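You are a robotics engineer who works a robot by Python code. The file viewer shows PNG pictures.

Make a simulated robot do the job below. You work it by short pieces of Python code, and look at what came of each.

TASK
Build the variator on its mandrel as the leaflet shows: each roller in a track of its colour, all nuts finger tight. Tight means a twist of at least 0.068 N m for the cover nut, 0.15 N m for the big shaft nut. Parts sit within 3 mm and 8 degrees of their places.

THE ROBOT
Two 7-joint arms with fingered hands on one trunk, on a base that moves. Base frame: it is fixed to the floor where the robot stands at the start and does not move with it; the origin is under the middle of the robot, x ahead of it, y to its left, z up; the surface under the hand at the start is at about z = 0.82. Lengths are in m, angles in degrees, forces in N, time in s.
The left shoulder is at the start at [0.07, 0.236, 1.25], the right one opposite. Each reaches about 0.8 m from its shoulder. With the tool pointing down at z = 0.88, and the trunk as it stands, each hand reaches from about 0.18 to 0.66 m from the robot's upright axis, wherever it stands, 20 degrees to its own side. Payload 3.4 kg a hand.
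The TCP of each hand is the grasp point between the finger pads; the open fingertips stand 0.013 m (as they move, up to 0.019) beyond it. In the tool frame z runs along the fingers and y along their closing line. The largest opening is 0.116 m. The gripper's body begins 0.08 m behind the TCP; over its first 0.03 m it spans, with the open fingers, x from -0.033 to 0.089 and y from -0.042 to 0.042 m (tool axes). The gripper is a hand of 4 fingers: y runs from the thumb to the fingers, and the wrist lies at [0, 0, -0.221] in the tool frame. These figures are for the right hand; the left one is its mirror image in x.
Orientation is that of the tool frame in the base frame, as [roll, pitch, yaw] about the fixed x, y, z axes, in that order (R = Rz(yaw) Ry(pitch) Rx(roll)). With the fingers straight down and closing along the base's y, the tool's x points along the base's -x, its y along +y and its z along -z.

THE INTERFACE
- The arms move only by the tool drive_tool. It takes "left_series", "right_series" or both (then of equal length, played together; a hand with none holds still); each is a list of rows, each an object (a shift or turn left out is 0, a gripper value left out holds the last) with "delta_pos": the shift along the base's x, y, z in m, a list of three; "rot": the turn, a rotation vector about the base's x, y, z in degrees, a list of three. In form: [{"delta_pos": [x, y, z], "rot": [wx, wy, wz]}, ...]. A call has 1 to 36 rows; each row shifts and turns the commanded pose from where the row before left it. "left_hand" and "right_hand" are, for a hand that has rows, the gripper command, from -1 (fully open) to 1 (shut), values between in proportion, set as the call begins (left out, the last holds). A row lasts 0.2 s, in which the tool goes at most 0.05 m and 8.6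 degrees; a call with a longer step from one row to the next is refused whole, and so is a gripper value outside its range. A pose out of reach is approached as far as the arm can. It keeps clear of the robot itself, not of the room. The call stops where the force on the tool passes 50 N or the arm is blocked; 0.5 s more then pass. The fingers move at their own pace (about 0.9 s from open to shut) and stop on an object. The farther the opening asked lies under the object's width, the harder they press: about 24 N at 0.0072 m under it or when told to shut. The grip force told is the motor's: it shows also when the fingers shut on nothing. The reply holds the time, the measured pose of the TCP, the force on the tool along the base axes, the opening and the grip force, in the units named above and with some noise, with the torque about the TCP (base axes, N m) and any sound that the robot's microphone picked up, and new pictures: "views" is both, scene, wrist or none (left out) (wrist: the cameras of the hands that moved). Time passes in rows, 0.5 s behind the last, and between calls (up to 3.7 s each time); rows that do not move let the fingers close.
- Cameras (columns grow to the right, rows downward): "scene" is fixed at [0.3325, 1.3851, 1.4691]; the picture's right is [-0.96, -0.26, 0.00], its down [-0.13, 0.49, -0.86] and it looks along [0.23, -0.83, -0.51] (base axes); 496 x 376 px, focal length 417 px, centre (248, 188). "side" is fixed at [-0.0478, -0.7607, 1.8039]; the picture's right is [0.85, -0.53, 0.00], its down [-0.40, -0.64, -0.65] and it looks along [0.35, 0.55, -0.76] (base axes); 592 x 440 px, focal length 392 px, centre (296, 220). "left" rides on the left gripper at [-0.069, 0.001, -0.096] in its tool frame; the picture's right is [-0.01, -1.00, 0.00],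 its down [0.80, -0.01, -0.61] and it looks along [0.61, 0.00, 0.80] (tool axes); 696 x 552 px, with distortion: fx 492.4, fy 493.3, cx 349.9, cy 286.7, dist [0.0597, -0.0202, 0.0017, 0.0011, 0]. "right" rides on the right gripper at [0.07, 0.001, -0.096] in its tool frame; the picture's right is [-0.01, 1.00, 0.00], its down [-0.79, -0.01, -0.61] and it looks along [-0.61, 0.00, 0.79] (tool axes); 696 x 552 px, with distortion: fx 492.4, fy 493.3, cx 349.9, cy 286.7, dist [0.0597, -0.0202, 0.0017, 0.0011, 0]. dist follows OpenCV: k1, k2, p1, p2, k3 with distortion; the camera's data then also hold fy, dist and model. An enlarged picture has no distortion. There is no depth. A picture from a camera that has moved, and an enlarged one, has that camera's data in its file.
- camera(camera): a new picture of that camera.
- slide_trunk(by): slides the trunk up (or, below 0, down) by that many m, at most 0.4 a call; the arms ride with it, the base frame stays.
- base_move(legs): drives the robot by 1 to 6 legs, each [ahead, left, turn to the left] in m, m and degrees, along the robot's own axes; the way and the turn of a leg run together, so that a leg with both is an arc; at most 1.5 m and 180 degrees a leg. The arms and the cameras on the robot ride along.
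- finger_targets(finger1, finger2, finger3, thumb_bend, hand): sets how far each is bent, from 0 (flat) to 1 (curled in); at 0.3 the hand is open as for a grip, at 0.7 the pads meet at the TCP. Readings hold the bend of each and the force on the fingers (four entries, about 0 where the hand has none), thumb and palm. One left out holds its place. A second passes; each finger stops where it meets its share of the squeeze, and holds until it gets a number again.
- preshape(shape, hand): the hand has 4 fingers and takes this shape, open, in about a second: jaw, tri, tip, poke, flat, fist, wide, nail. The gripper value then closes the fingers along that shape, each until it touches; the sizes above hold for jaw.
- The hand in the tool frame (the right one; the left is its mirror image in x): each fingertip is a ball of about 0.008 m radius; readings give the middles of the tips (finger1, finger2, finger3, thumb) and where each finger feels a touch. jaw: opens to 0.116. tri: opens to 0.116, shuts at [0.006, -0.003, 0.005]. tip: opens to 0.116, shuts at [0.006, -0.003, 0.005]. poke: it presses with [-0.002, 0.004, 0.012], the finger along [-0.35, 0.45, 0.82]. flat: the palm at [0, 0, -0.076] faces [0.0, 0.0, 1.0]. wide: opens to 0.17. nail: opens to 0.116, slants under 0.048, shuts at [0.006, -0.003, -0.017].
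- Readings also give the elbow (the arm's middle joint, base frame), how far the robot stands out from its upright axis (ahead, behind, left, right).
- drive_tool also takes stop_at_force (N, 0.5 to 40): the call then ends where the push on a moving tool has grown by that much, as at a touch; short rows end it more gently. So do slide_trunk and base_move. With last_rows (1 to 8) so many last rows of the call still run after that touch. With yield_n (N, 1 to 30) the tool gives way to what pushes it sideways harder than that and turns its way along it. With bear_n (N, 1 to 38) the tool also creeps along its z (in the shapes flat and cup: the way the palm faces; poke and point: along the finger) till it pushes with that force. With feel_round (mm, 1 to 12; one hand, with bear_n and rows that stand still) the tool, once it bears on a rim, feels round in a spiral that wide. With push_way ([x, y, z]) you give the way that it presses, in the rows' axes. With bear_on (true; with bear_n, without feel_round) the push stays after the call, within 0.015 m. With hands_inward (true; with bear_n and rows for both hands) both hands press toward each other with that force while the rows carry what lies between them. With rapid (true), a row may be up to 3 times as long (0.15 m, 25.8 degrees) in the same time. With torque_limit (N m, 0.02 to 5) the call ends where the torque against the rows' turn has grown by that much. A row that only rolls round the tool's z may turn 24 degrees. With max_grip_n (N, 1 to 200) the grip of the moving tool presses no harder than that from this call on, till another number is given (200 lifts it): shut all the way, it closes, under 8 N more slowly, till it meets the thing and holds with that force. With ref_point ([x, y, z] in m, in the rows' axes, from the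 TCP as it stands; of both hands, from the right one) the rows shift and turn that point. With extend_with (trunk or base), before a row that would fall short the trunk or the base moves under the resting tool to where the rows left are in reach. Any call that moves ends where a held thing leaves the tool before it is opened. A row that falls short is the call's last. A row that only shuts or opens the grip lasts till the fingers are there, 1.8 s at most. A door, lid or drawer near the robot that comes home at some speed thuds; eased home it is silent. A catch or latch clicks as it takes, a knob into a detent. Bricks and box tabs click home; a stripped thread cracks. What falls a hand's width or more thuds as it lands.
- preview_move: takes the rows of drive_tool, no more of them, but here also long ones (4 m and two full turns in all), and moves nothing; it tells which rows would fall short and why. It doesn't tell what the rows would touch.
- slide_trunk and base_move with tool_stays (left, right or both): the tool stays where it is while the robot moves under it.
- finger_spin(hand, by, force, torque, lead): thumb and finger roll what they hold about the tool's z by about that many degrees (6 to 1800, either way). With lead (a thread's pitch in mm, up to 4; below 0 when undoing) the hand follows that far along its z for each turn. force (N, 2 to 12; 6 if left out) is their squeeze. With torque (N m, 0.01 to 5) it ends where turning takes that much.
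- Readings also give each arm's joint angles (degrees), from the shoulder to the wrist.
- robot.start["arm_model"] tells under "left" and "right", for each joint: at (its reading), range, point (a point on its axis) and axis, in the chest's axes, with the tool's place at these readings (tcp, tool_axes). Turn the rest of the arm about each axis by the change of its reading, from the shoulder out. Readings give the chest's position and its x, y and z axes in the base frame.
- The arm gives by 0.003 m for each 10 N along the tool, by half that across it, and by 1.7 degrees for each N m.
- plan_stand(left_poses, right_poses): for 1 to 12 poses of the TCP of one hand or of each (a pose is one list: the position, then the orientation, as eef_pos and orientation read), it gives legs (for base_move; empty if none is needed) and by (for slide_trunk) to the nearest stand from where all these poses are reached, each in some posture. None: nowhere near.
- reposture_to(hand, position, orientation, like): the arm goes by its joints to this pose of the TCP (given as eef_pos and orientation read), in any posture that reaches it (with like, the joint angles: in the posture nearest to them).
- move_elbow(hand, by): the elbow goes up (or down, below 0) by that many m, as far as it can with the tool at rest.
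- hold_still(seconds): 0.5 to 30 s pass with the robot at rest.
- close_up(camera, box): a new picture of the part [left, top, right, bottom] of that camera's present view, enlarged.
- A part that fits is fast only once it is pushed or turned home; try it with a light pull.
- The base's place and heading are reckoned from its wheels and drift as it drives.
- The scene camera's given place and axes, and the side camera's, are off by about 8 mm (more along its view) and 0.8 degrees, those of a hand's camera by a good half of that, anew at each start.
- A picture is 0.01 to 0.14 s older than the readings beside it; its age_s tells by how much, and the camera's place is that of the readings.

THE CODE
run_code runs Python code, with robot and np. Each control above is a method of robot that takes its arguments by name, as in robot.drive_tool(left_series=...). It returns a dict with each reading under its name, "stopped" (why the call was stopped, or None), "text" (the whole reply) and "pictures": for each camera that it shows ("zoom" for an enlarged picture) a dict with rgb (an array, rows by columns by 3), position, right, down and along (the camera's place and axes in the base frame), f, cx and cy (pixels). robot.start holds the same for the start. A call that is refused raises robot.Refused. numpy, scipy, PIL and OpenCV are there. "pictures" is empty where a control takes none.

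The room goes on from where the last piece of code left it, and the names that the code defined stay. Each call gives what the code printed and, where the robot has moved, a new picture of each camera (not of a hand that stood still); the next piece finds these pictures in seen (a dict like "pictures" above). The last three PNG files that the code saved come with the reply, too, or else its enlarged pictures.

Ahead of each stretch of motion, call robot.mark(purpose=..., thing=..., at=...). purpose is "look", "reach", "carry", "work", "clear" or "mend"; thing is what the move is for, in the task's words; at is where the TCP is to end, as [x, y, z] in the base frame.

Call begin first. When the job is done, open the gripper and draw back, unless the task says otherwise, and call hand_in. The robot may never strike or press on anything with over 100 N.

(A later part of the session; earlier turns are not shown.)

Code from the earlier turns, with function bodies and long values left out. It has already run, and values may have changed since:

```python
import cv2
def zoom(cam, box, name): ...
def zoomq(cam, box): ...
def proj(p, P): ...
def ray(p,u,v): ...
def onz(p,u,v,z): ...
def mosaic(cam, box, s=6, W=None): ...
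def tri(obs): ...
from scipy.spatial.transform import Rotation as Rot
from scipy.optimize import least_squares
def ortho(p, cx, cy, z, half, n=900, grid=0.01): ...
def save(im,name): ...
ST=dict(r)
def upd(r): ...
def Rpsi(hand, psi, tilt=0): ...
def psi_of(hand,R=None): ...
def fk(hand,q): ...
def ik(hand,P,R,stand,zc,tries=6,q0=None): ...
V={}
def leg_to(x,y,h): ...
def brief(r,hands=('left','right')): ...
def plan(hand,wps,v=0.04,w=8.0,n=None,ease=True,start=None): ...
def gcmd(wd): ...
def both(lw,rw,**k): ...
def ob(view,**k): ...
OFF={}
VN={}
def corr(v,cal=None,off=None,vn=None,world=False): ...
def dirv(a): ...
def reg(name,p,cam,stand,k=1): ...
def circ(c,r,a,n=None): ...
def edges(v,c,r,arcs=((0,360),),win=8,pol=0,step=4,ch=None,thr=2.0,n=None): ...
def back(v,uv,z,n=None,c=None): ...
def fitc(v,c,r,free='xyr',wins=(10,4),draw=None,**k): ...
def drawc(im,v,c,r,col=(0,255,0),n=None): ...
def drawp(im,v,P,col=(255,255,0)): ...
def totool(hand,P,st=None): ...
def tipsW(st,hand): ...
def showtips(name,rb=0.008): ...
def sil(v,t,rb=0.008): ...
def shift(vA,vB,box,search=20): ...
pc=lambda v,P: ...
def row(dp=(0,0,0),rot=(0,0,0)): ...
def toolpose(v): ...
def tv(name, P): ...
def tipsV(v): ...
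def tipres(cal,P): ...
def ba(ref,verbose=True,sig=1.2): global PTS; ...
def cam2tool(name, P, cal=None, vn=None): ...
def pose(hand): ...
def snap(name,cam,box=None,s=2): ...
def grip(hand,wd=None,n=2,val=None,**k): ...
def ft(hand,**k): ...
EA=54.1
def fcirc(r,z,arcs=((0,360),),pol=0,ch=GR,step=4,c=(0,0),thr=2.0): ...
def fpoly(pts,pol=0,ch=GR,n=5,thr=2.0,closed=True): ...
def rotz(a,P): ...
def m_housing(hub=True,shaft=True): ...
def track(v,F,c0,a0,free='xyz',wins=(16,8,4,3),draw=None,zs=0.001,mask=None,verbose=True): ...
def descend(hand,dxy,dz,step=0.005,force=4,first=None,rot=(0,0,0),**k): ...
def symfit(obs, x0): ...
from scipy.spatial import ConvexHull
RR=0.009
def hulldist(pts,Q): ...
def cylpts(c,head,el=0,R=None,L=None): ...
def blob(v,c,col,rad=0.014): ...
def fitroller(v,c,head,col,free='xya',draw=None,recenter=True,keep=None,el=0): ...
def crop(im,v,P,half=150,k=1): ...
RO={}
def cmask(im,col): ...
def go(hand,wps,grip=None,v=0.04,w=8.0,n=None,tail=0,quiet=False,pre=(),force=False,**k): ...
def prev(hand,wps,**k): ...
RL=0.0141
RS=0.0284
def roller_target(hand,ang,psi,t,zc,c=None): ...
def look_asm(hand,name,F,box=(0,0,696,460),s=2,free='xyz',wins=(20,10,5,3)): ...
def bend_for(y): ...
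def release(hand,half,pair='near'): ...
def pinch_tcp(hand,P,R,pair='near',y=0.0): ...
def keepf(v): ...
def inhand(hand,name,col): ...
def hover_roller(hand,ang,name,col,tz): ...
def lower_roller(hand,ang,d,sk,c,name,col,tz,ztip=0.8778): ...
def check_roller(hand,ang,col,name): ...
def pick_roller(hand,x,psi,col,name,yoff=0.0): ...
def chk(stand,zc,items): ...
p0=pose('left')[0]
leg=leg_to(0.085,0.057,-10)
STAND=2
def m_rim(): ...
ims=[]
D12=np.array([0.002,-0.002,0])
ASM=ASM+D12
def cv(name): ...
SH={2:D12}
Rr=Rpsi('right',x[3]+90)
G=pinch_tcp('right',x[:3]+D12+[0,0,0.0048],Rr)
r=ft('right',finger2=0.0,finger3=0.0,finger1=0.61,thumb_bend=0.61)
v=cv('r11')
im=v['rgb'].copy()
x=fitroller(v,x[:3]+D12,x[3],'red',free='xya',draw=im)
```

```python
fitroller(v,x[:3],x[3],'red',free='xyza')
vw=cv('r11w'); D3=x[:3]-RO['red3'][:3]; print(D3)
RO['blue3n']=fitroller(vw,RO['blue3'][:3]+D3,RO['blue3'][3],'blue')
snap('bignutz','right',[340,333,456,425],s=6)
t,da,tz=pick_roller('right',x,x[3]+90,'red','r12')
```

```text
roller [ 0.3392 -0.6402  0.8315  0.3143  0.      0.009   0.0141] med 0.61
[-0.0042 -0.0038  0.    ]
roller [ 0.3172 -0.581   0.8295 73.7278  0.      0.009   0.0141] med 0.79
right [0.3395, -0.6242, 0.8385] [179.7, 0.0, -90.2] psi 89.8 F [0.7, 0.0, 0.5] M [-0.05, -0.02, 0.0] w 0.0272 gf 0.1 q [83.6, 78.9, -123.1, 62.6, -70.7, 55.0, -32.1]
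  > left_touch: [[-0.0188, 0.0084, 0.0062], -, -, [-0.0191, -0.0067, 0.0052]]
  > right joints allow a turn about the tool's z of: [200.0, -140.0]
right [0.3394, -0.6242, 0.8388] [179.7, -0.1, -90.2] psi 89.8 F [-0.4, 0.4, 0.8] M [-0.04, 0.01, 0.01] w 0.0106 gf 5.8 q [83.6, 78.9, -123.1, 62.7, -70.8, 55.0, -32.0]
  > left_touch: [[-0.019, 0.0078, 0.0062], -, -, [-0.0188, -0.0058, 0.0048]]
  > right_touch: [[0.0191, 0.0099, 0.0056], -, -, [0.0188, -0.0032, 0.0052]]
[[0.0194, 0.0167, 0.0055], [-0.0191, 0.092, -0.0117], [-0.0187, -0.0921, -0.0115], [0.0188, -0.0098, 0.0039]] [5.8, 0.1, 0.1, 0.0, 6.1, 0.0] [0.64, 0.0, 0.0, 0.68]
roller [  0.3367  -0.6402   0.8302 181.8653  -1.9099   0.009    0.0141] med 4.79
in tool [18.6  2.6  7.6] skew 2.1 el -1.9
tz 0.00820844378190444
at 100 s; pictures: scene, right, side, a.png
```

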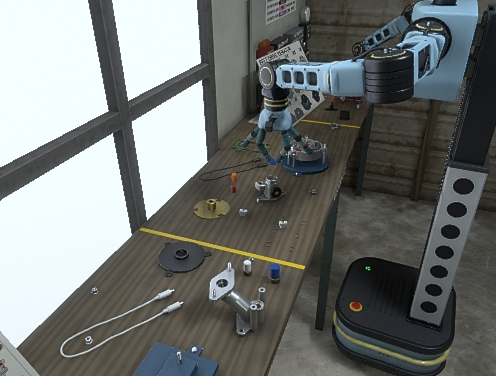

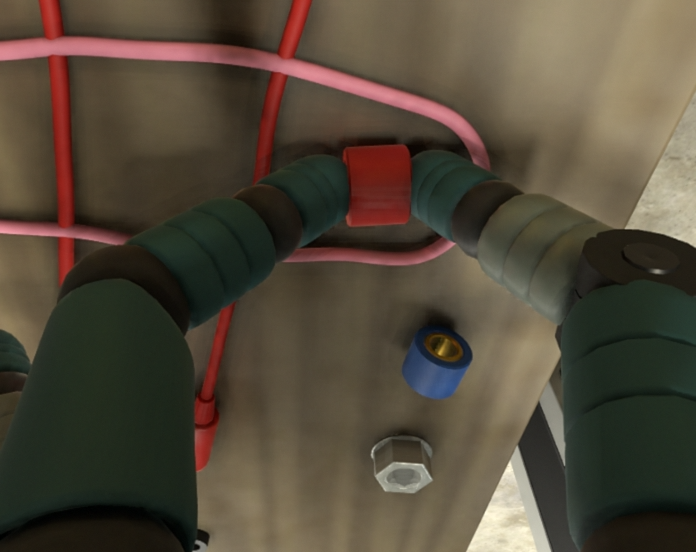

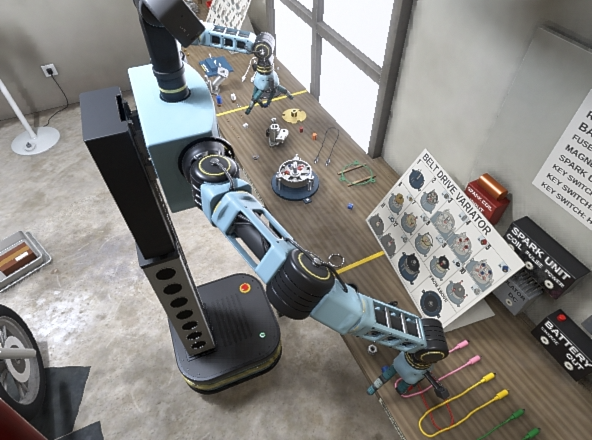

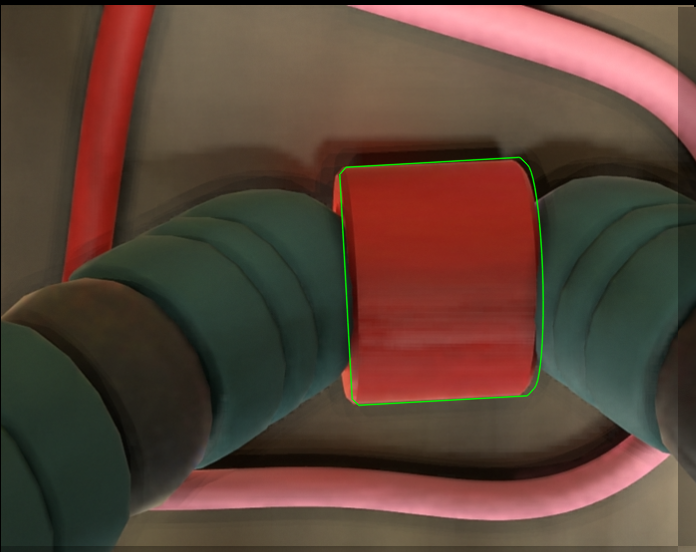

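```python
def cmask(im,col):
    x=cv2.GaussianBlur(im.astype(np.float32),(0,0),0.8); R,G,B=x[...,0],x[...,1],x[...,2]; S=x.sum(2)+20
    if col=='red': return ((R-np.maximum(G,B))/S>0.19)
    if col=='blue': return ((B-G)/S>0.075)&((B-R)/S>0.13)
tz=0.0078; t=np.array([0.0186,0.002,tz]); ANG=EA-150
T,Rr=roller_target('right',ANG,ANG+180,t,0.876); print(T)
robot.mark(purpose="carry",thing="red roller",at=[float(q) for q in T])
p0=pose('right')[0]
wps=[(p0+[0.001,0.006,0.04],None),((0.385,-0.48,0.95),Rpsi('right',88)),((0.465,-0.03,0.965),Rr),(T+[0,0,0.068],Rr),(T+[0,0,0.022],Rr)]
r=go('right',wps,tail=1); print(r['right_fingertips'],r['right_finger forces'])
d,sk,c=hover_roller('right',ANG,'r13','red',tz)
```

```text
[0.4851 0.0909 0.8838]
right [0.4844, 0.0908, 0.9048] [-179.5, -0.2, -95.9] psi 84.1 F [0.6, 0.2, 0.6] M [-0.01, -0.01, -0.01] w 0.0103 gf 5.2 q [83.2, -5.1, -105.4, 80.0, -94.8, 74.3, 82.4]
  > left_touch: [[-0.0191, 0.008, 0.0066], -, -, [-0.019, -0.0058, 0.0049]]
  > right_touch: [[0.0184, 0.0111, 0.0061], -, -, [0.0188, -0.0035, 0.0051]]
  > right joints allow a turn about the tool's z of: [90.0, -250.0]
[[0.019, 0.0166, 0.0069], [-0.0191, 0.092, -0.0117], [-0.0187, -0.0921, -0.0115], [0.0186, -0.0088, 0.0044]] [5.0, 0.1, 0.0, 0.0, 5.0, 0.0]
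track [ 0.4827  0.1     0.001  54.1   ] inl 72/97 med 0.83
roller [  0.4794   0.0759   0.8946 176.4006  -4.5856   0.009    0.0141] med 0.91
in tool [17.4  3.2 10.1] skew 2.3 el -4.6
roller in track frame [ 0.0254 -0.0006  0.8959] skew 2.3
at 106 s; pictures: scene, right, side, a.png
```

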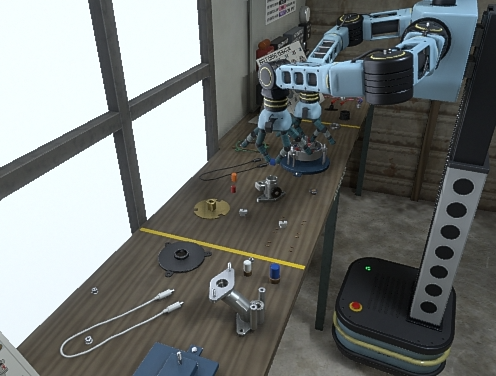

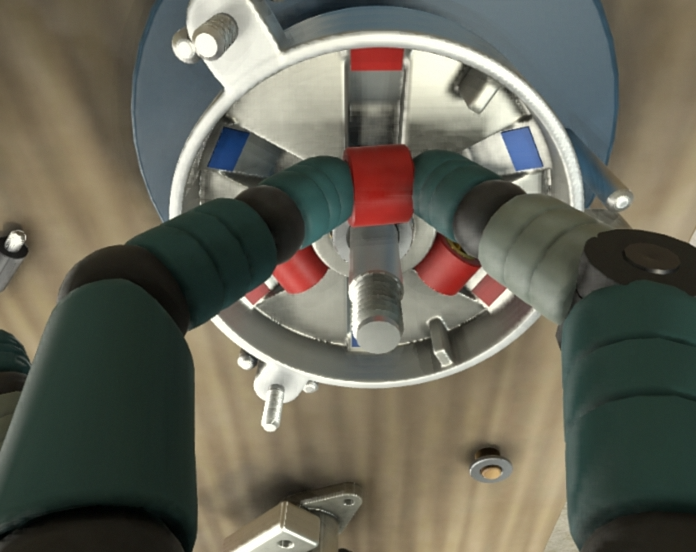

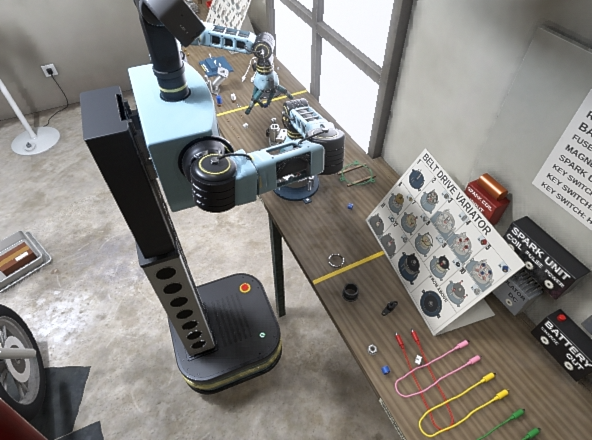

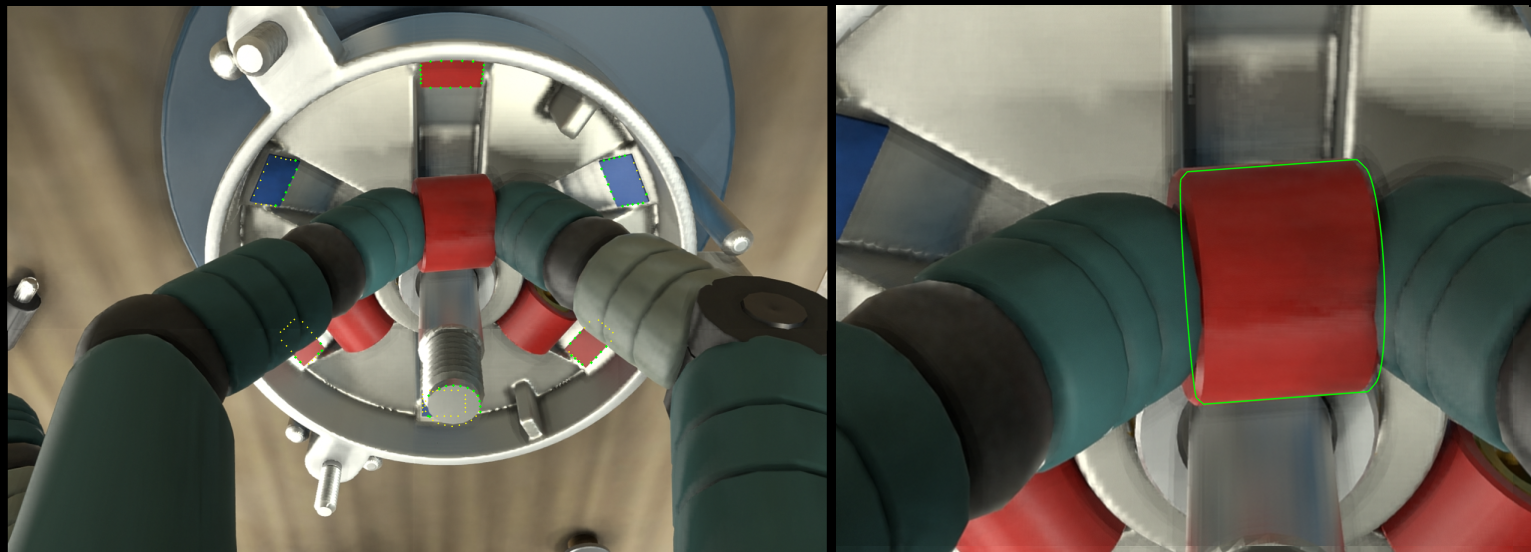

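```python
def keepf(v):
    x=cv2.GaussianBlur(v['rgb'].astype(np.float32),(0,0),1.5); S=x.sum(2)+10
    teal=((x[...,1]-x[...,0])/S>0.05)&((x[...,2]-x[...,1])/S<0.06)
    teal=cv2.morphologyEx(teal.astype(np.uint8),cv2.MORPH_OPEN,np.ones((9,9),np.uint8)); teal=cv2.dilate(teal,cv2.getStructuringElement(cv2.MORPH_ELLIPSE,(21,21)))
    return lambda Q: teal[Q[:,1].astype(int),Q[:,0].astype(int)]==0
def fitroller(v,c,head,col,free='xya',draw=None,recenter=True,keep=None,el=0):
    Q=blob(v,np.array(c,float),col); c=np.array(c,float)
    # keep only points on the convex hull: occlusion makes dents
    Q=Q[hulldist(Q,Q)>-1.5]
    if keep is not None: Q=Q[keep(Q)]
    if recenter: c=onz(v,*(Q.min(0)+Q.max(0))/2,c[2])
    best=None; idx=['xyzaeRL'.index(f) for f in free]
    for h in ([head] if head is not None else range(0,180,30)):
        x=np.r_[c,h,el,RR,RL]
        for sc in (6,2,1):
            def f(p):
                y=x.copy(); y[idx]=p; return hulldist(proj(v,cylpts(y[:3],*y[3:])),Q)+0.7
            s=least_squares(f,x[idx],loss='cauchy',f_scale=sc,x_scale=np.array([1e-3]*3+[3,3,1e-3,1e-3])[idx]); x[idx]=s.x
        if best is None or s.cost<best[0]: best=(s.cost,x.copy(),np.median(np.abs(s.fun)))
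    x=best[1]; print('roller',x.round(4),'med %.2f'%best[2])
    if draw is not None:
        P=proj(v,cylpts(x[:3],*x[3:])); cv2.polylines(draw,[np.round(P[ConvexHull(P).vertices]*16).astype(np.int32)],True,(0,255,0),1,cv2.LINE_AA,4)
        for q in Q[::6]: cv2.circle(draw,(int(q[0]),int(q[1])),1,(255,255,0),-1)
    return x
d,sk,c=hover_roller('right',ANG,'r13','red',tz)
```

```text
track [ 0.4827  0.1     0.001  54.1   ] inl 71/98 med 0.78
roller [  0.4801   0.0757   0.8948 173.9009  -9.4801   0.009    0.0141] med 0.37
in tool [17.5  2.5  9.8] skew -0.2 el -9.5
roller in track frame [ 0.0253 -0.      0.8959] skew -0.2
at 106 s; pictures: a.png
```

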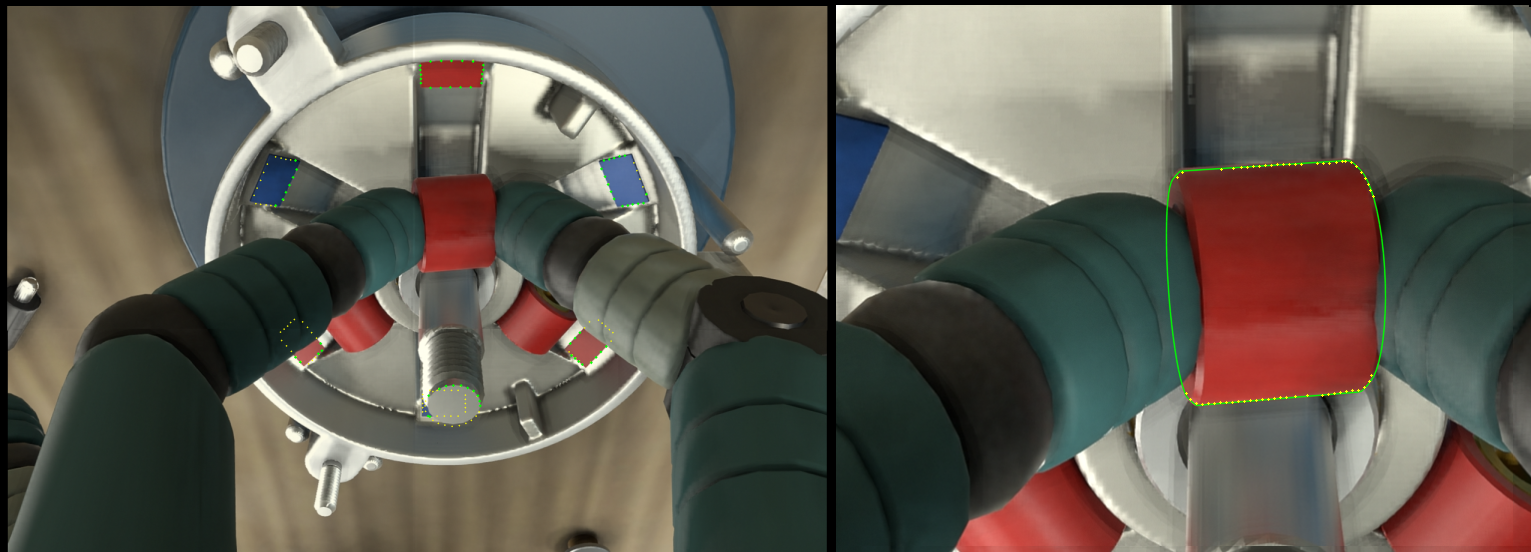

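```python
def held_roller(hand,ang,name,col,tz):
    """returns world centre and axis of the held roller and the assembly centre, all from one instant"""
    c,a,im,v=look_asm(hand,name,m_housing(hub=False))
    snap(name+'z',hand,[232,92,464,276],s=3); v=cv(name+'z'); iz=v['rgb'].copy(); p,R=toolpose(V[name+'z'])
    T=np.array(ST[hand+'_fingertips']); c0=p+R.apply([0.019*(1 if hand=='right' else -1),(T[0,1]+T[3,1])/2,tz])
    x=fitroller(v,c0,ang+90,col,free='xyzae',draw=iz,recenter=False,keep=keepf(v))
    t=tv(name+'z',x[:3]); o=tv(name+'z',v['position']); t=o+(t-o)*(tz-o[2])/(t[2]-o[2])
    P=p+R.apply(t); ax=dirv(x[3])*np.cos(np.radians(x[4]))+[0,0,np.sin(np.radians(x[4]))]
    print('in tool',(t*1000).round(1),'track frame',rotz(-ang,P-c).round(4),'skew %.1f el %.1f'%(x[3]-ang-90,x[4]))
    save(np.hstack([cv2.resize(im,None,fx=0.6,fy=0.6,interpolation=cv2.INTER_AREA),iz]),'a.png')
    return dict(P=P,ax=ax,c=c,p=p,R=R)
def move_held(hand,H,Pt,Rd=None,step=0.004,force=2.5,frac=0.5):
    """bring held point H['P'] to Pt, turning by Rd about it; sideways part and turn are done in the first part of the way"""
    Rd=Rd or Rot.identity(); rv=np.degrees(Rd.as_rotvec()); D=Pt-H['P']; arm=H['p']-H['P']
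    n=max(1,int(np.ceil(abs(D[2])/step)),int(np.ceil(np.linalg.norm(rv)/3))); m=max(1,int(round(n*frac)),int(np.ceil(np.linalg.norm(rv)/4))); rows=[]; last=np.zeros(3); la=0
    for i in range(1,n+1):
        a=min(1,i/m); cur=np.r_[D[:2]*a,D[2]*i/n]+Rot.from_rotvec(np.radians(rv)*a).apply(arm)-arm
        rows.append(row(cur-last,rv*(a-la))); last=cur; la=a
    k=dict(stop_at_force=force) if force else {}
    r=upd(robot.drive_tool(**{hand+'_series':rows},**k)); brief(r,(hand,)); print(r[hand+'_finger forces']); return r
def align(a,b):
    a=a*np.sign(a@b); x=np.cross(a,b); s=np.linalg.norm(x); return Rot.from_rotvec(x/max(s,1e-9)*np.arcsin(min(1,s)))
tz=0.0085
H=held_roller('right',ANG,'r13','red',tz)
r=move_held('right',H,H['c']+RS*dirv(ANG)+[0,0,0.8835],align(H['ax'],dirv(ANG+90)),frac=1)
H=held_roller('right',ANG,'r14','red',tz)
```

```text
track [ 0.4827  0.0999  0.001  54.1   ] inl 73/99 med 0.77
roller [ 0.4801  0.0757  0.8948 -6.097   9.4779  0.009   0.0141] med 0.40
in tool [18.1  2.5  8.5] track frame [ 0.025  -0.0001  0.8952] skew -0.2 el 9.5
right [0.4875, 0.086, 0.8908] [170.9, -0.2, -95.8] psi 84.2 F [-0.5, -0.7, -0.1] M [0.0, 0.01, -0.02] w 0.0103 gf 4.7 q [79.1, -6.9, -103.2, 69.0, -87.4, 77.9, 71.4]
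  > left_touch: [[-0.0193, 0.0075, 0.0063], -, -, [-0.0184, -0.0056, 0.0042]]
  > right_touch: [[0.0187, 0.0102, 0.0062], -, -, [0.0186, -0.0043, 0.0041]]
  > right joints allow a turn about the tool's z of: [100.0, -240.0]
[4.9, 0.0, 0.0, 0.0, 5.1, 0.0]
track [ 0.4839  0.0987 -0.0012 54.1   ] inl 71/109 med 0.87
roller [ 0.4806  0.0718  0.8809 -5.3692 -0.2832  0.009   0.0141] med 0.37
in tool [18.1  2.6  8.5] track frame [ 0.0282 -0.      0.8842] skew 0.5 el -0.3
at 107 s; pictures: scene, right, side, a.png
```

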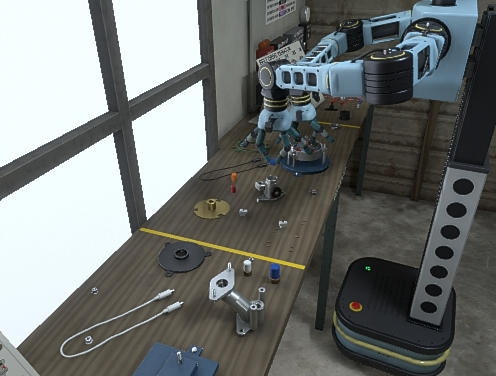

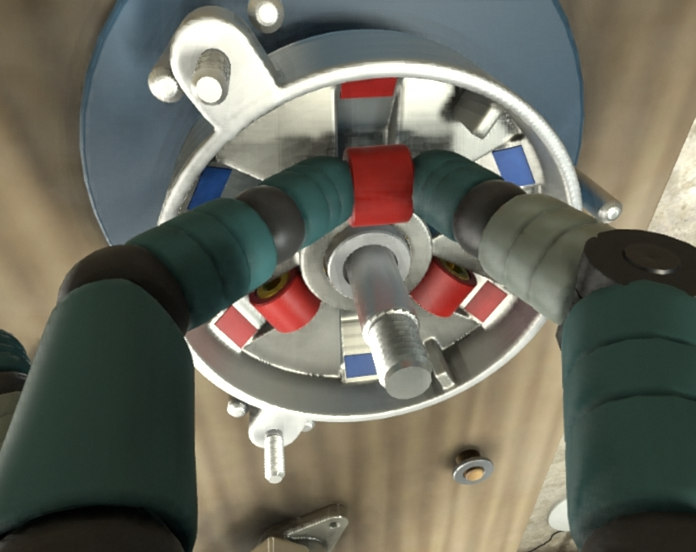

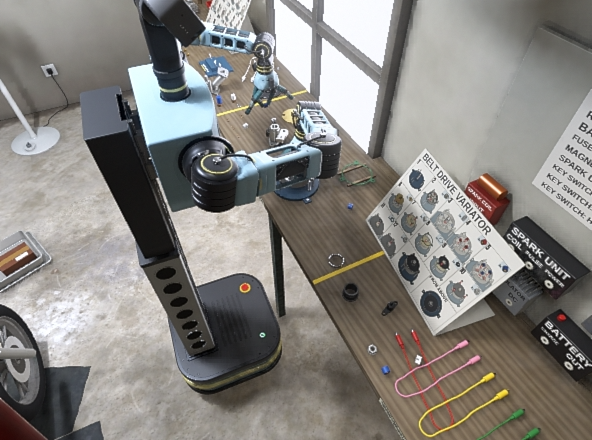

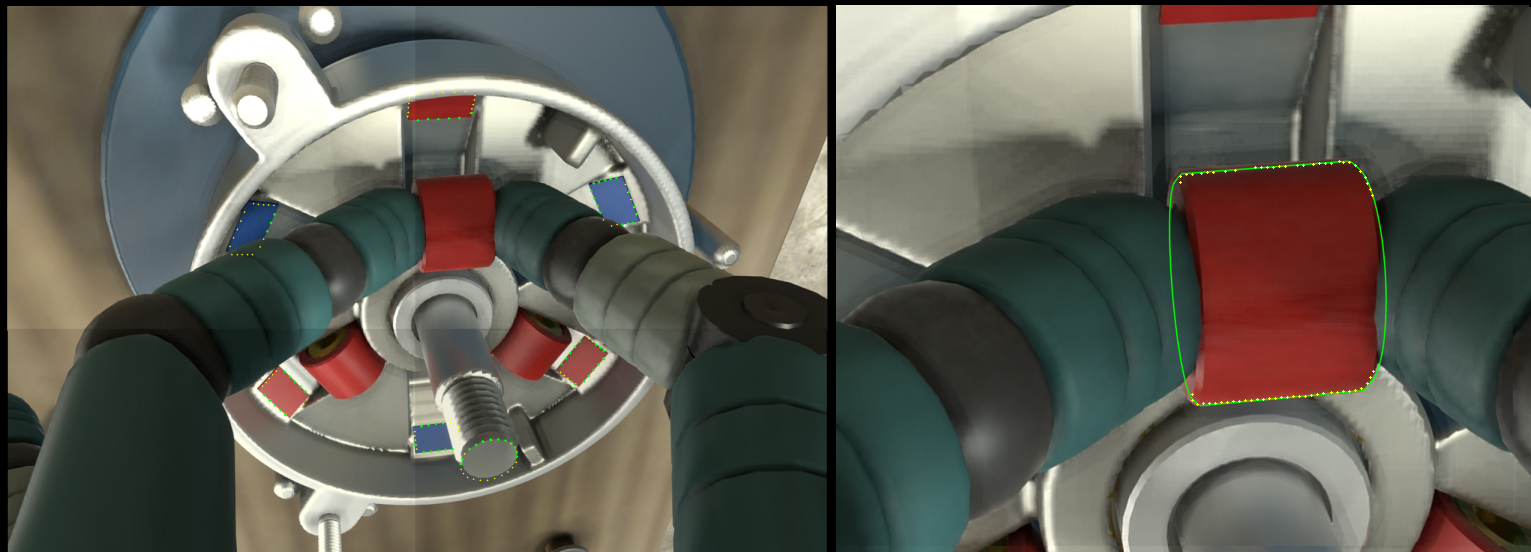

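```python
r=move_held('right',H,H['c']+RS*dirv(ANG)+[0,0,0.8762],step=0.003)
H=held_roller('right',ANG,'r15','red',tz)
```

```text
right [0.4875, 0.0875, 0.886] [171.0, -0.2, -95.8] psi 84.2 F [0.3, -0.2, 1.6] M [0.0, -0.01, -0.02] w 0.0102 gf 5.4 q [78.4, -7.2, -103.7, 68.2, -87.8, 77.2, 71.1]
  > left_touch: [[-0.0195, 0.0079, 0.0061], -, -, [-0.0191, -0.006, 0.0048]]
  > right_touch: [[0.0188, 0.0101, 0.0066], -, -, [0.0185, -0.0039, 0.005]]
  > right joints allow a turn about the tool's z of: [100.0, -240.0]
[5.3, 0.0, 0.1, 0.1, 5.4, 0.0]
track [ 0.4845  0.1002  0.0003 54.1   ] inl 65/97 med 0.91
roller [ 0.4815  0.0727  0.8762 -7.9654  4.2251  0.009   0.0141] med 0.27
in tool [18.1  2.5  8.5] track frame [0.0284 0.0001 0.8772] skew -2.1 el 4.2
at 108 s; pictures: scene, right, side, a.png
```

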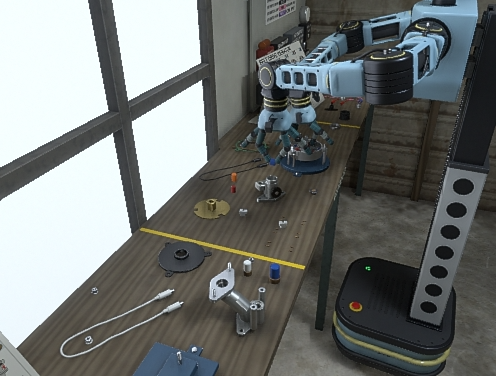

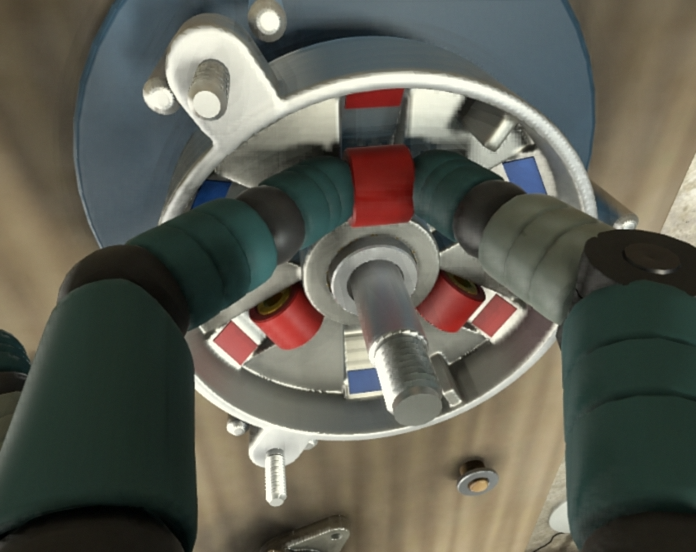

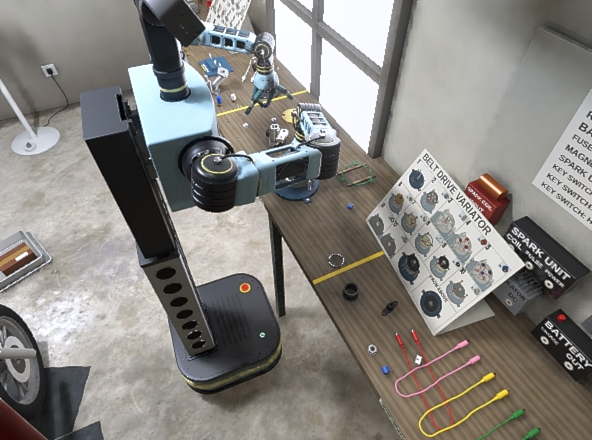

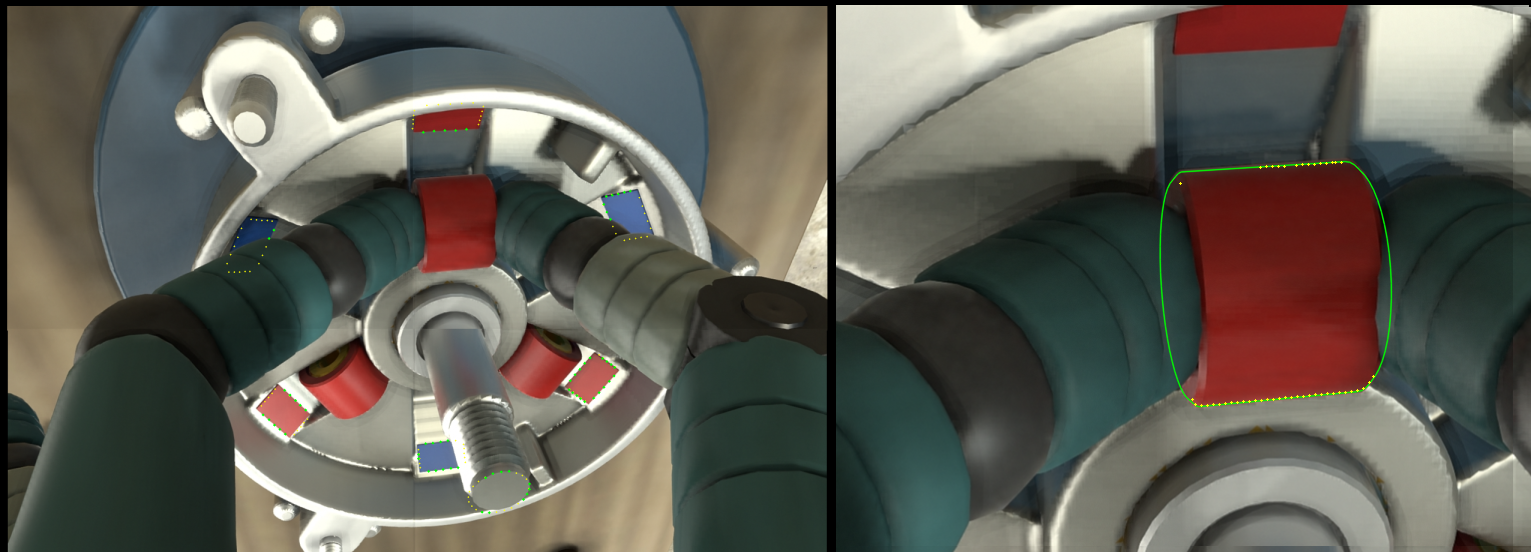

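```python
robot.mark(purpose="clear",thing="red roller",at=[0.487,0.087,0.95])
r=release('right',0.017)
check_roller('right',ANG,'red','r16')
v=cv('r16'); im=v['rgb'].copy(); c,a=track(v,m_housing(hub=False,shaft=False),ASM,EA,free='xyza',draw=im); print(fitc(v,c+[0,0,0.9201],0.005,'xy',draw=im,step=10)); save(im,'b.png')
```

```text
right [0.4874, 0.0866, 0.8854] [171.0, -0.2, -95.8] psi 84.2 F [0.1, -0.4, -0.5] M [0.0, 0.0, 0.01] w 0.0175 gf 0.0 q [78.3, -7.2, -103.7, 68.1, -87.8, 77.2, 71.0]
  > left_touch: [[-0.0195, 0.0078, 0.0062], -, -, [-0.0191, -0.0062, 0.0052]]
[[0.0186, 0.0207, 0.0046], [-0.0191, 0.092, -0.0117], [-0.0187, -0.0921, -0.0115], [0.0187, -0.0119, 0.0036]] [0.0, 0.0, 0.0, 0.0, 0.1, 0.1] [0.61, 0.0, 0.0, 0.67]
track [ 0.4836  0.0994  0.0007 54.1   ] inl 73/97 med 0.63
roller [ 0.4806  0.0665  0.8833 -5.3719  0.      0.009   0.0141] med 8.75
seated at [0.0331 0.0004 0.8826]
track [ 0.4835  0.0992  0.0008 53.8061] inl 76/83 med 0.26
(array([0.4831, 0.0989, 0.9209, 0.005 ]), 0.07170400300400039, 34)
at 110 s; pictures: scene, right, side, a.png, b.png
```

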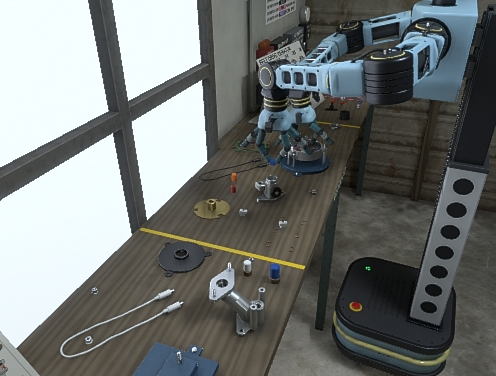

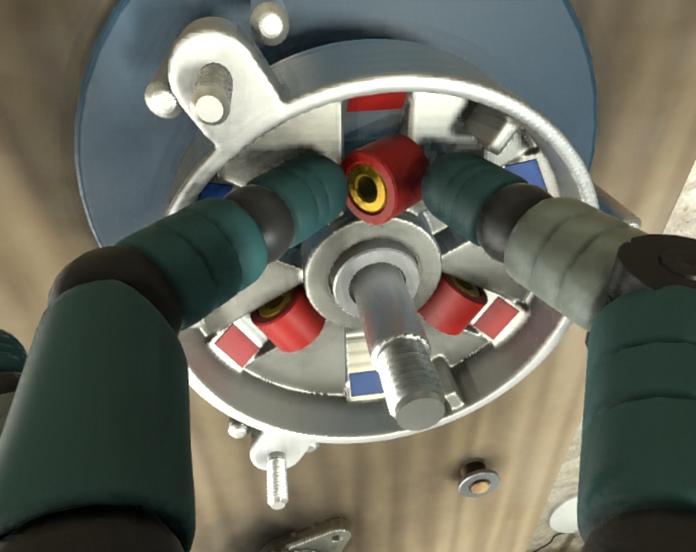

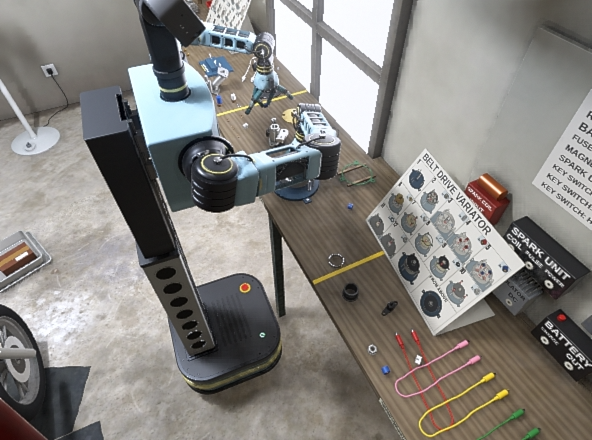

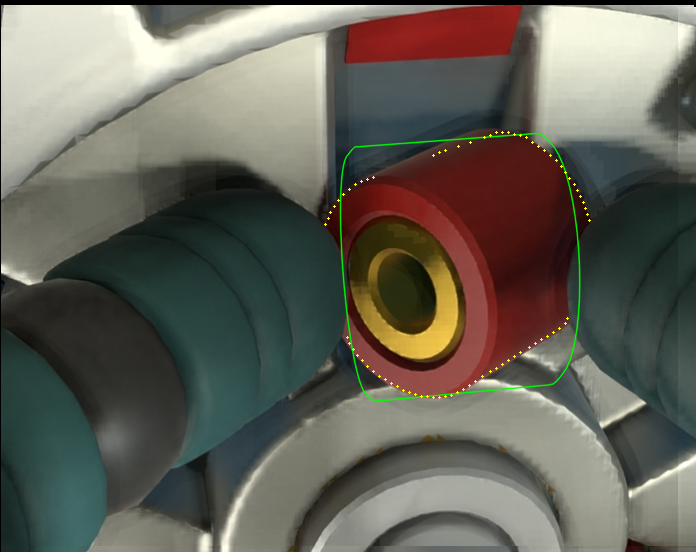

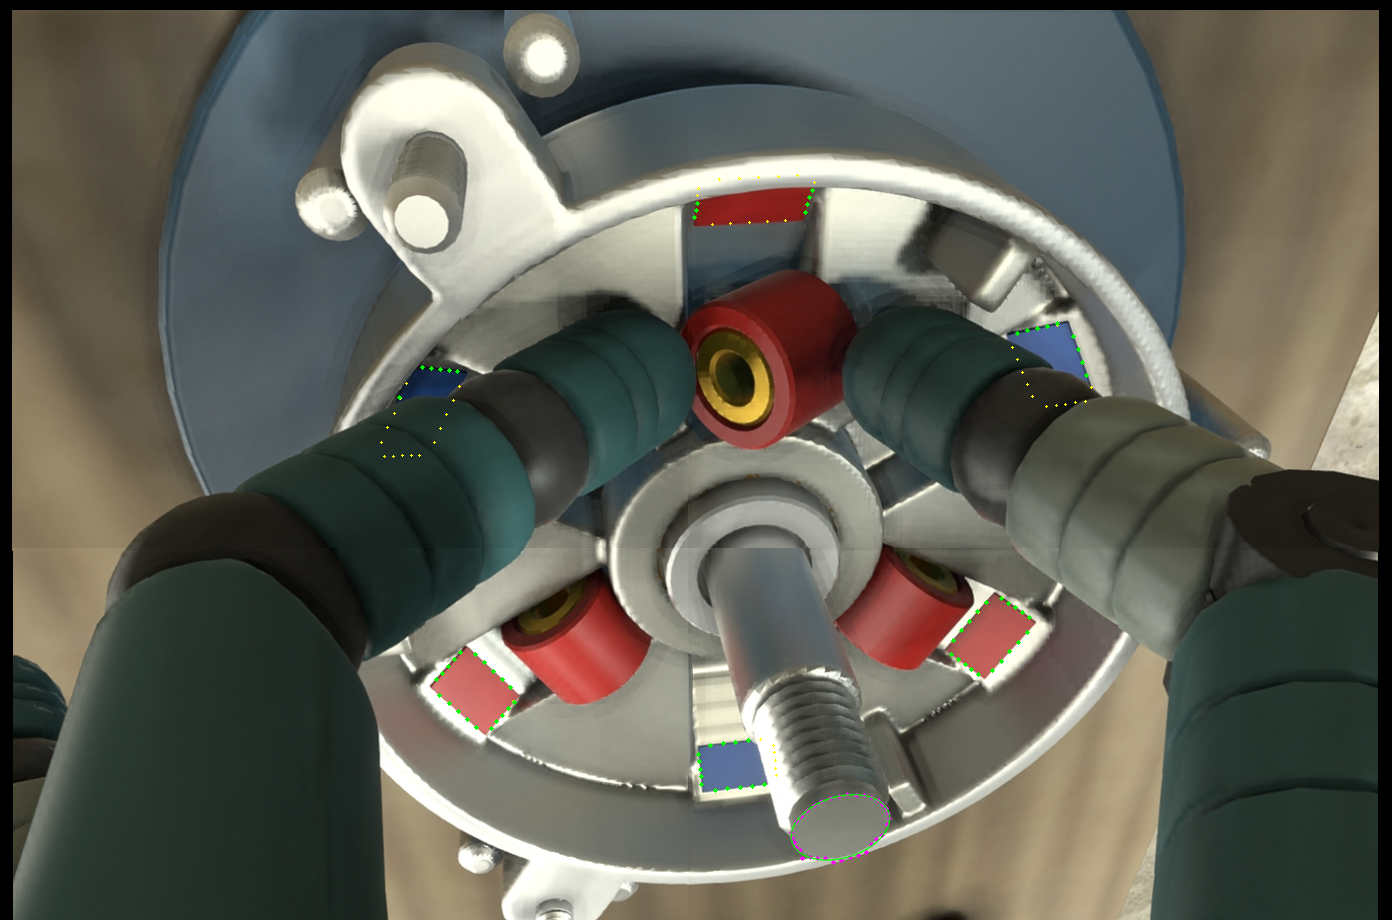

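```python
EA=53.8; ASM=np.array([0.4835,0.0992,0.0]); ANG=EA-150
v=cv('r16z'); iz=v['rgb'].copy()
x=fitroller(v,c+0.028*dirv(ANG)+[0,0,0.872],ANG+90,'red',free='xyzae',draw=iz,recenter=False,keep=keepf(v),el=45)
ax=dirv(x[3])*np.cos(np.radians(x[4]))+[0,0,np.sin(np.radians(x[4]))]
print('centre',rotz(-ANG,x[:3]-c),'axis',rotz(-ANG,ax)); drawp(iz,v,[x[:3]+ax*RL/2])
print('tips',rotz(-ANG,tipsV(V['r16z'])-c))
save(iz,'a.png')
zs=zoomq('scene',[280,130,340,175]); save(cv2.resize(zs['rgb'],None,fx=2,fy=2,interpolation=cv2.INTER_CUBIC),'b.png')
```

```text
roller [ 0.4784  0.0719  0.8718 -5.3293 40.2963  0.009   0.0141] med 0.44
centre [ 0.0277 -0.0021  0.871 ] axis [-0.0116  0.7626  0.6467]
tips [[ 0.0291 -0.0167  0.8828]
 [-0.0082 -0.0848  0.9099]
 [-0.0088  0.097   0.8812]
 [ 0.0291  0.0156  0.8788]]
at 110 s; pictures: a.png, b.png
```

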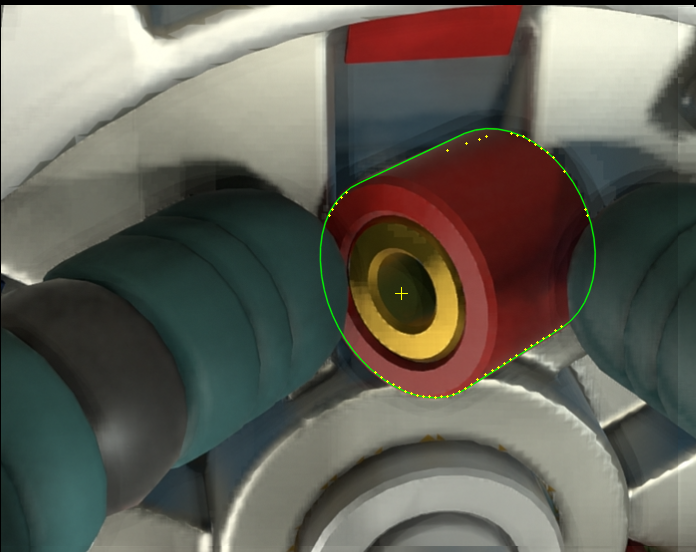

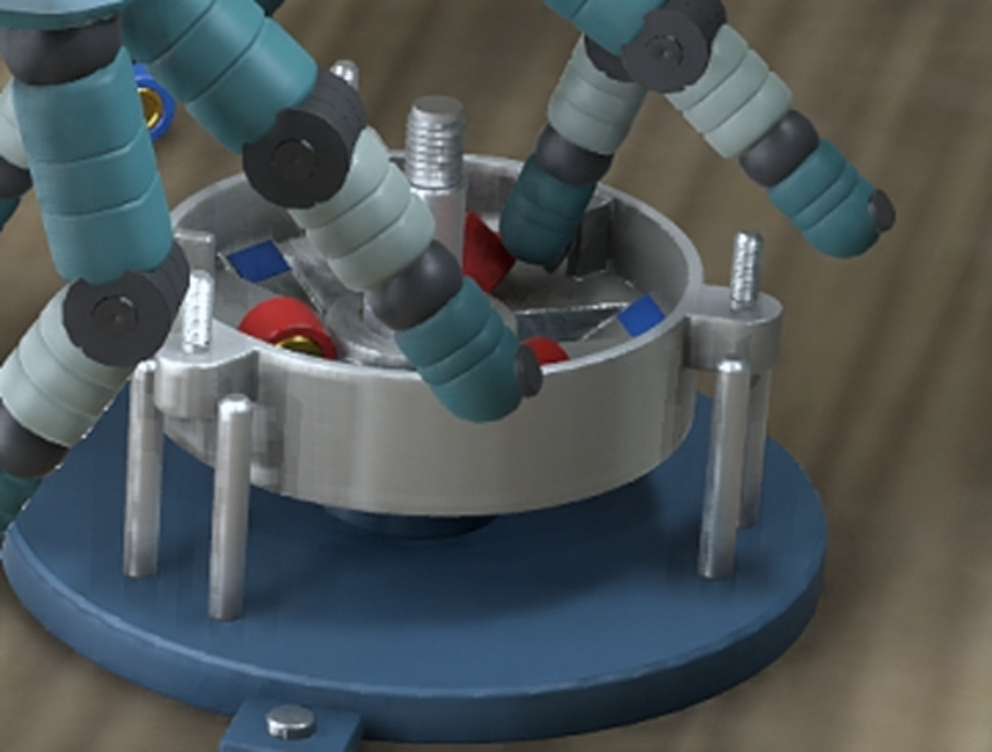

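```python
cM=c.copy(); xR=x.copy()
def Rroll(hand,psi,ang,roll):
    # roll>0 lowers the +t side (t = ang+90)
    return Rot.from_rotvec(-np.radians(roll)*dirv(ang))*Rpsi(hand,psi)
Rr=Rroll('right',ANG+180.8,ANG,-3)
Pp=cM+rotz(ANG,[0.0278,-0.0047,0.8793]); G=pinch_tcp('right',Pp,Rr); print(G,pose('right')[0],rotz(-ANG,Rr.apply([0,-0.015,0])))
robot.mark(purpose="mend",thing="red roller",at=[float(q) for q in G])
p0,R0=pose('right')
r=go('right',[(p0+[0,0,0.008],None),(G+[0,0,0.013],Rr)],v=0.008,w=5)
r=ft('right',finger1=0.595,thumb_bend=0.6)
def perched(name,el=40):
    c,a,im,v=look_asm('right',name,m_housing(hub=False,shaft=False))
    snap(name+'z','right',[232,92,464,276],s=3); v=cv(name+'z'); iz=v['rgb'].copy()
    x=fitroller(v,c+0.028*dirv(ANG)+[0,0,0.872],ANG+90,'red',free='xyzae',draw=iz,recenter=False,keep=keepf(v),el=el)
    print('centre',rotz(-ANG,x[:3]-c),'tips',rotz(-ANG,tipsV(V[name+'z'])-c)[[0,3]].round(4).tolist()); save(iz,'a.png'); return c,x
c,x=perched('r17')
```

```text
[0.4773 0.091  0.8851] [0.4871 0.0889 0.8852] [-0.0002  0.015   0.0008]
right [0.4758, 0.0875, 0.8976] [-177.2, 0.0, -95.5] psi 84.5 F [0.0, 0.4, -0.1] M [0.01, 0.01, 0.0] w 0.0192 gf 0.1 q [83.6, -4.2, -107.2, 84.6, -98.2, 72.5, 86.5]
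  > left_touch: [[-0.0182, 0.0088, 0.0058], -, -, [-0.0185, -0.0058, 0.0057]]
  > right joints allow a turn about the tool's z of: [90.0, -250.0]
right [0.4756, 0.0878, 0.8978] [-177.2, 0.1, -95.3] psi 84.7 F [1.2, -0.4, 0.2] M [-0.03, -0.01, -0.01] w 0.031 gf 0.1 q [83.6, -4.2, -107.2, 84.6, -98.2, 72.5, 86.5]
  > left_touch: [[-0.0188, 0.008, 0.0059], -, -, [-0.0185, -0.0065, 0.0047]]
[[0.0196, 0.0234, 0.0045], [-0.0191, 0.092, -0.0117], [-0.0187, -0.0921, -0.0115], [0.0193, -0.0213, 0.0054]] [0.0, 0.1, 0.0, 0.0, 0.0, 0.0] [0.59, 0.0, 0.0, 0.6]
track [ 0.4835  0.0988  0.0005 53.8   ] inl 79/84 med 0.48
roller [ 0.479   0.0712  0.8718 -6.5436 40.0562  0.009   0.0141] med 0.33
centre [ 0.028  -0.0015  0.8713] tips [[0.0291, -0.03, 0.8909], [0.0281, 0.0146, 0.8922]]
at 112 s; pictures: scene, right, side, a.png
```

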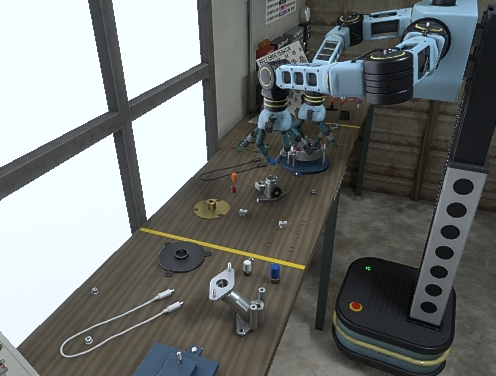

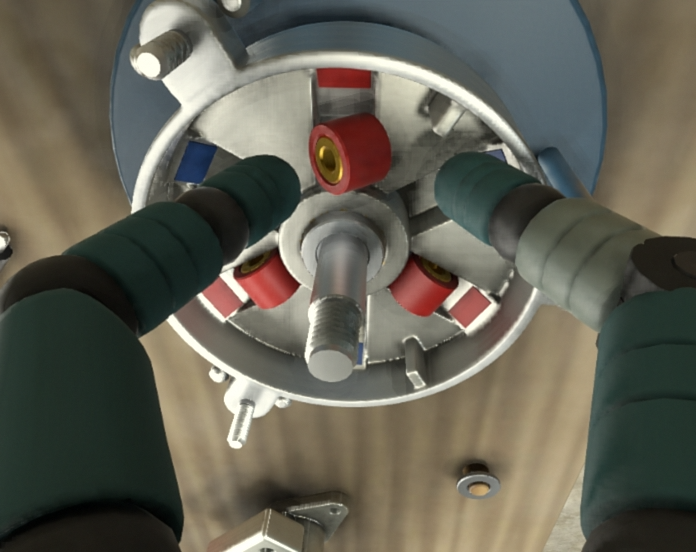

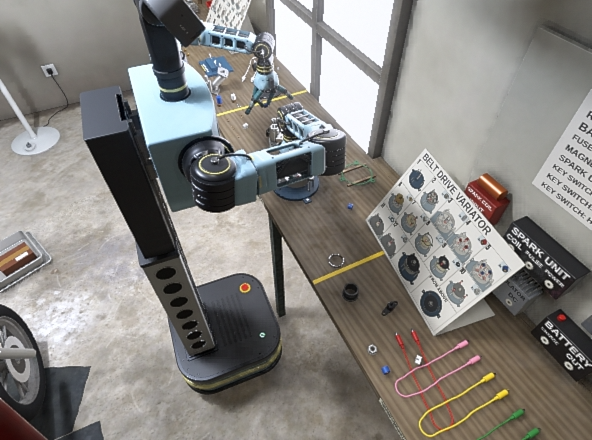

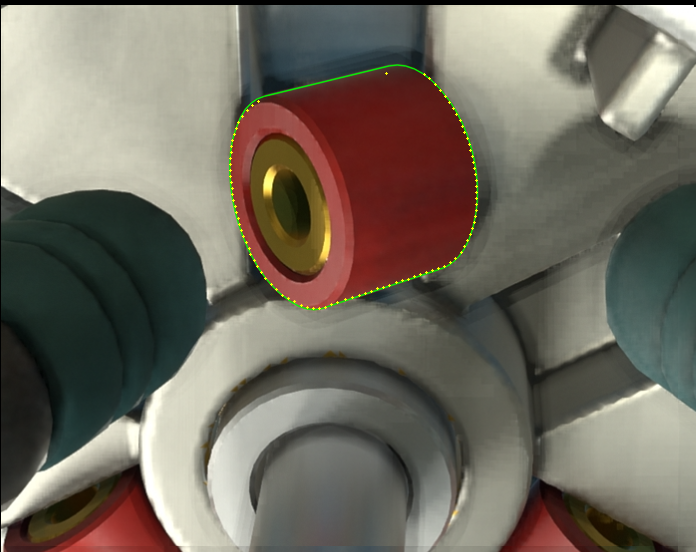

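```python
r=descend('right',rotz(ANG,[-0.0006,0.0026,0]),-0.0124,step=0.003,force=2)
c,x=perched('r18')
```

```text
right [0.4783, 0.0878, 0.8862] [-177.2, 0.1, -95.3] psi 84.7 F [0.0, 0.4, 0.0] M [0.04, -0.01, 0.01] w 0.031 gf 0.1 q [82.2, -4.8, -108.1, 82.5, -98.9, 71.4, 85.5]
  > left_touch: [[-0.0182, 0.008, 0.0057], -, -, [-0.0193, -0.0061, 0.005]]
  > right joints allow a turn about the tool's z of: [90.0, -250.0]
[0.0, 0.0, 0.0, 0.0, 0.0, 0.1]
track [ 0.483   0.0985  0.0012 53.8   ] inl 62/67 med 0.44
roller [ 0.4784  0.0709  0.8725 -6.6867 40.3846  0.009   0.0141] med 0.40
centre [ 0.0279 -0.0016  0.8713] tips [[0.0285, -0.0266, 0.8789], [0.0275, 0.0181, 0.8802]]
at 114 s; pictures: scene, right, side, a.png
```

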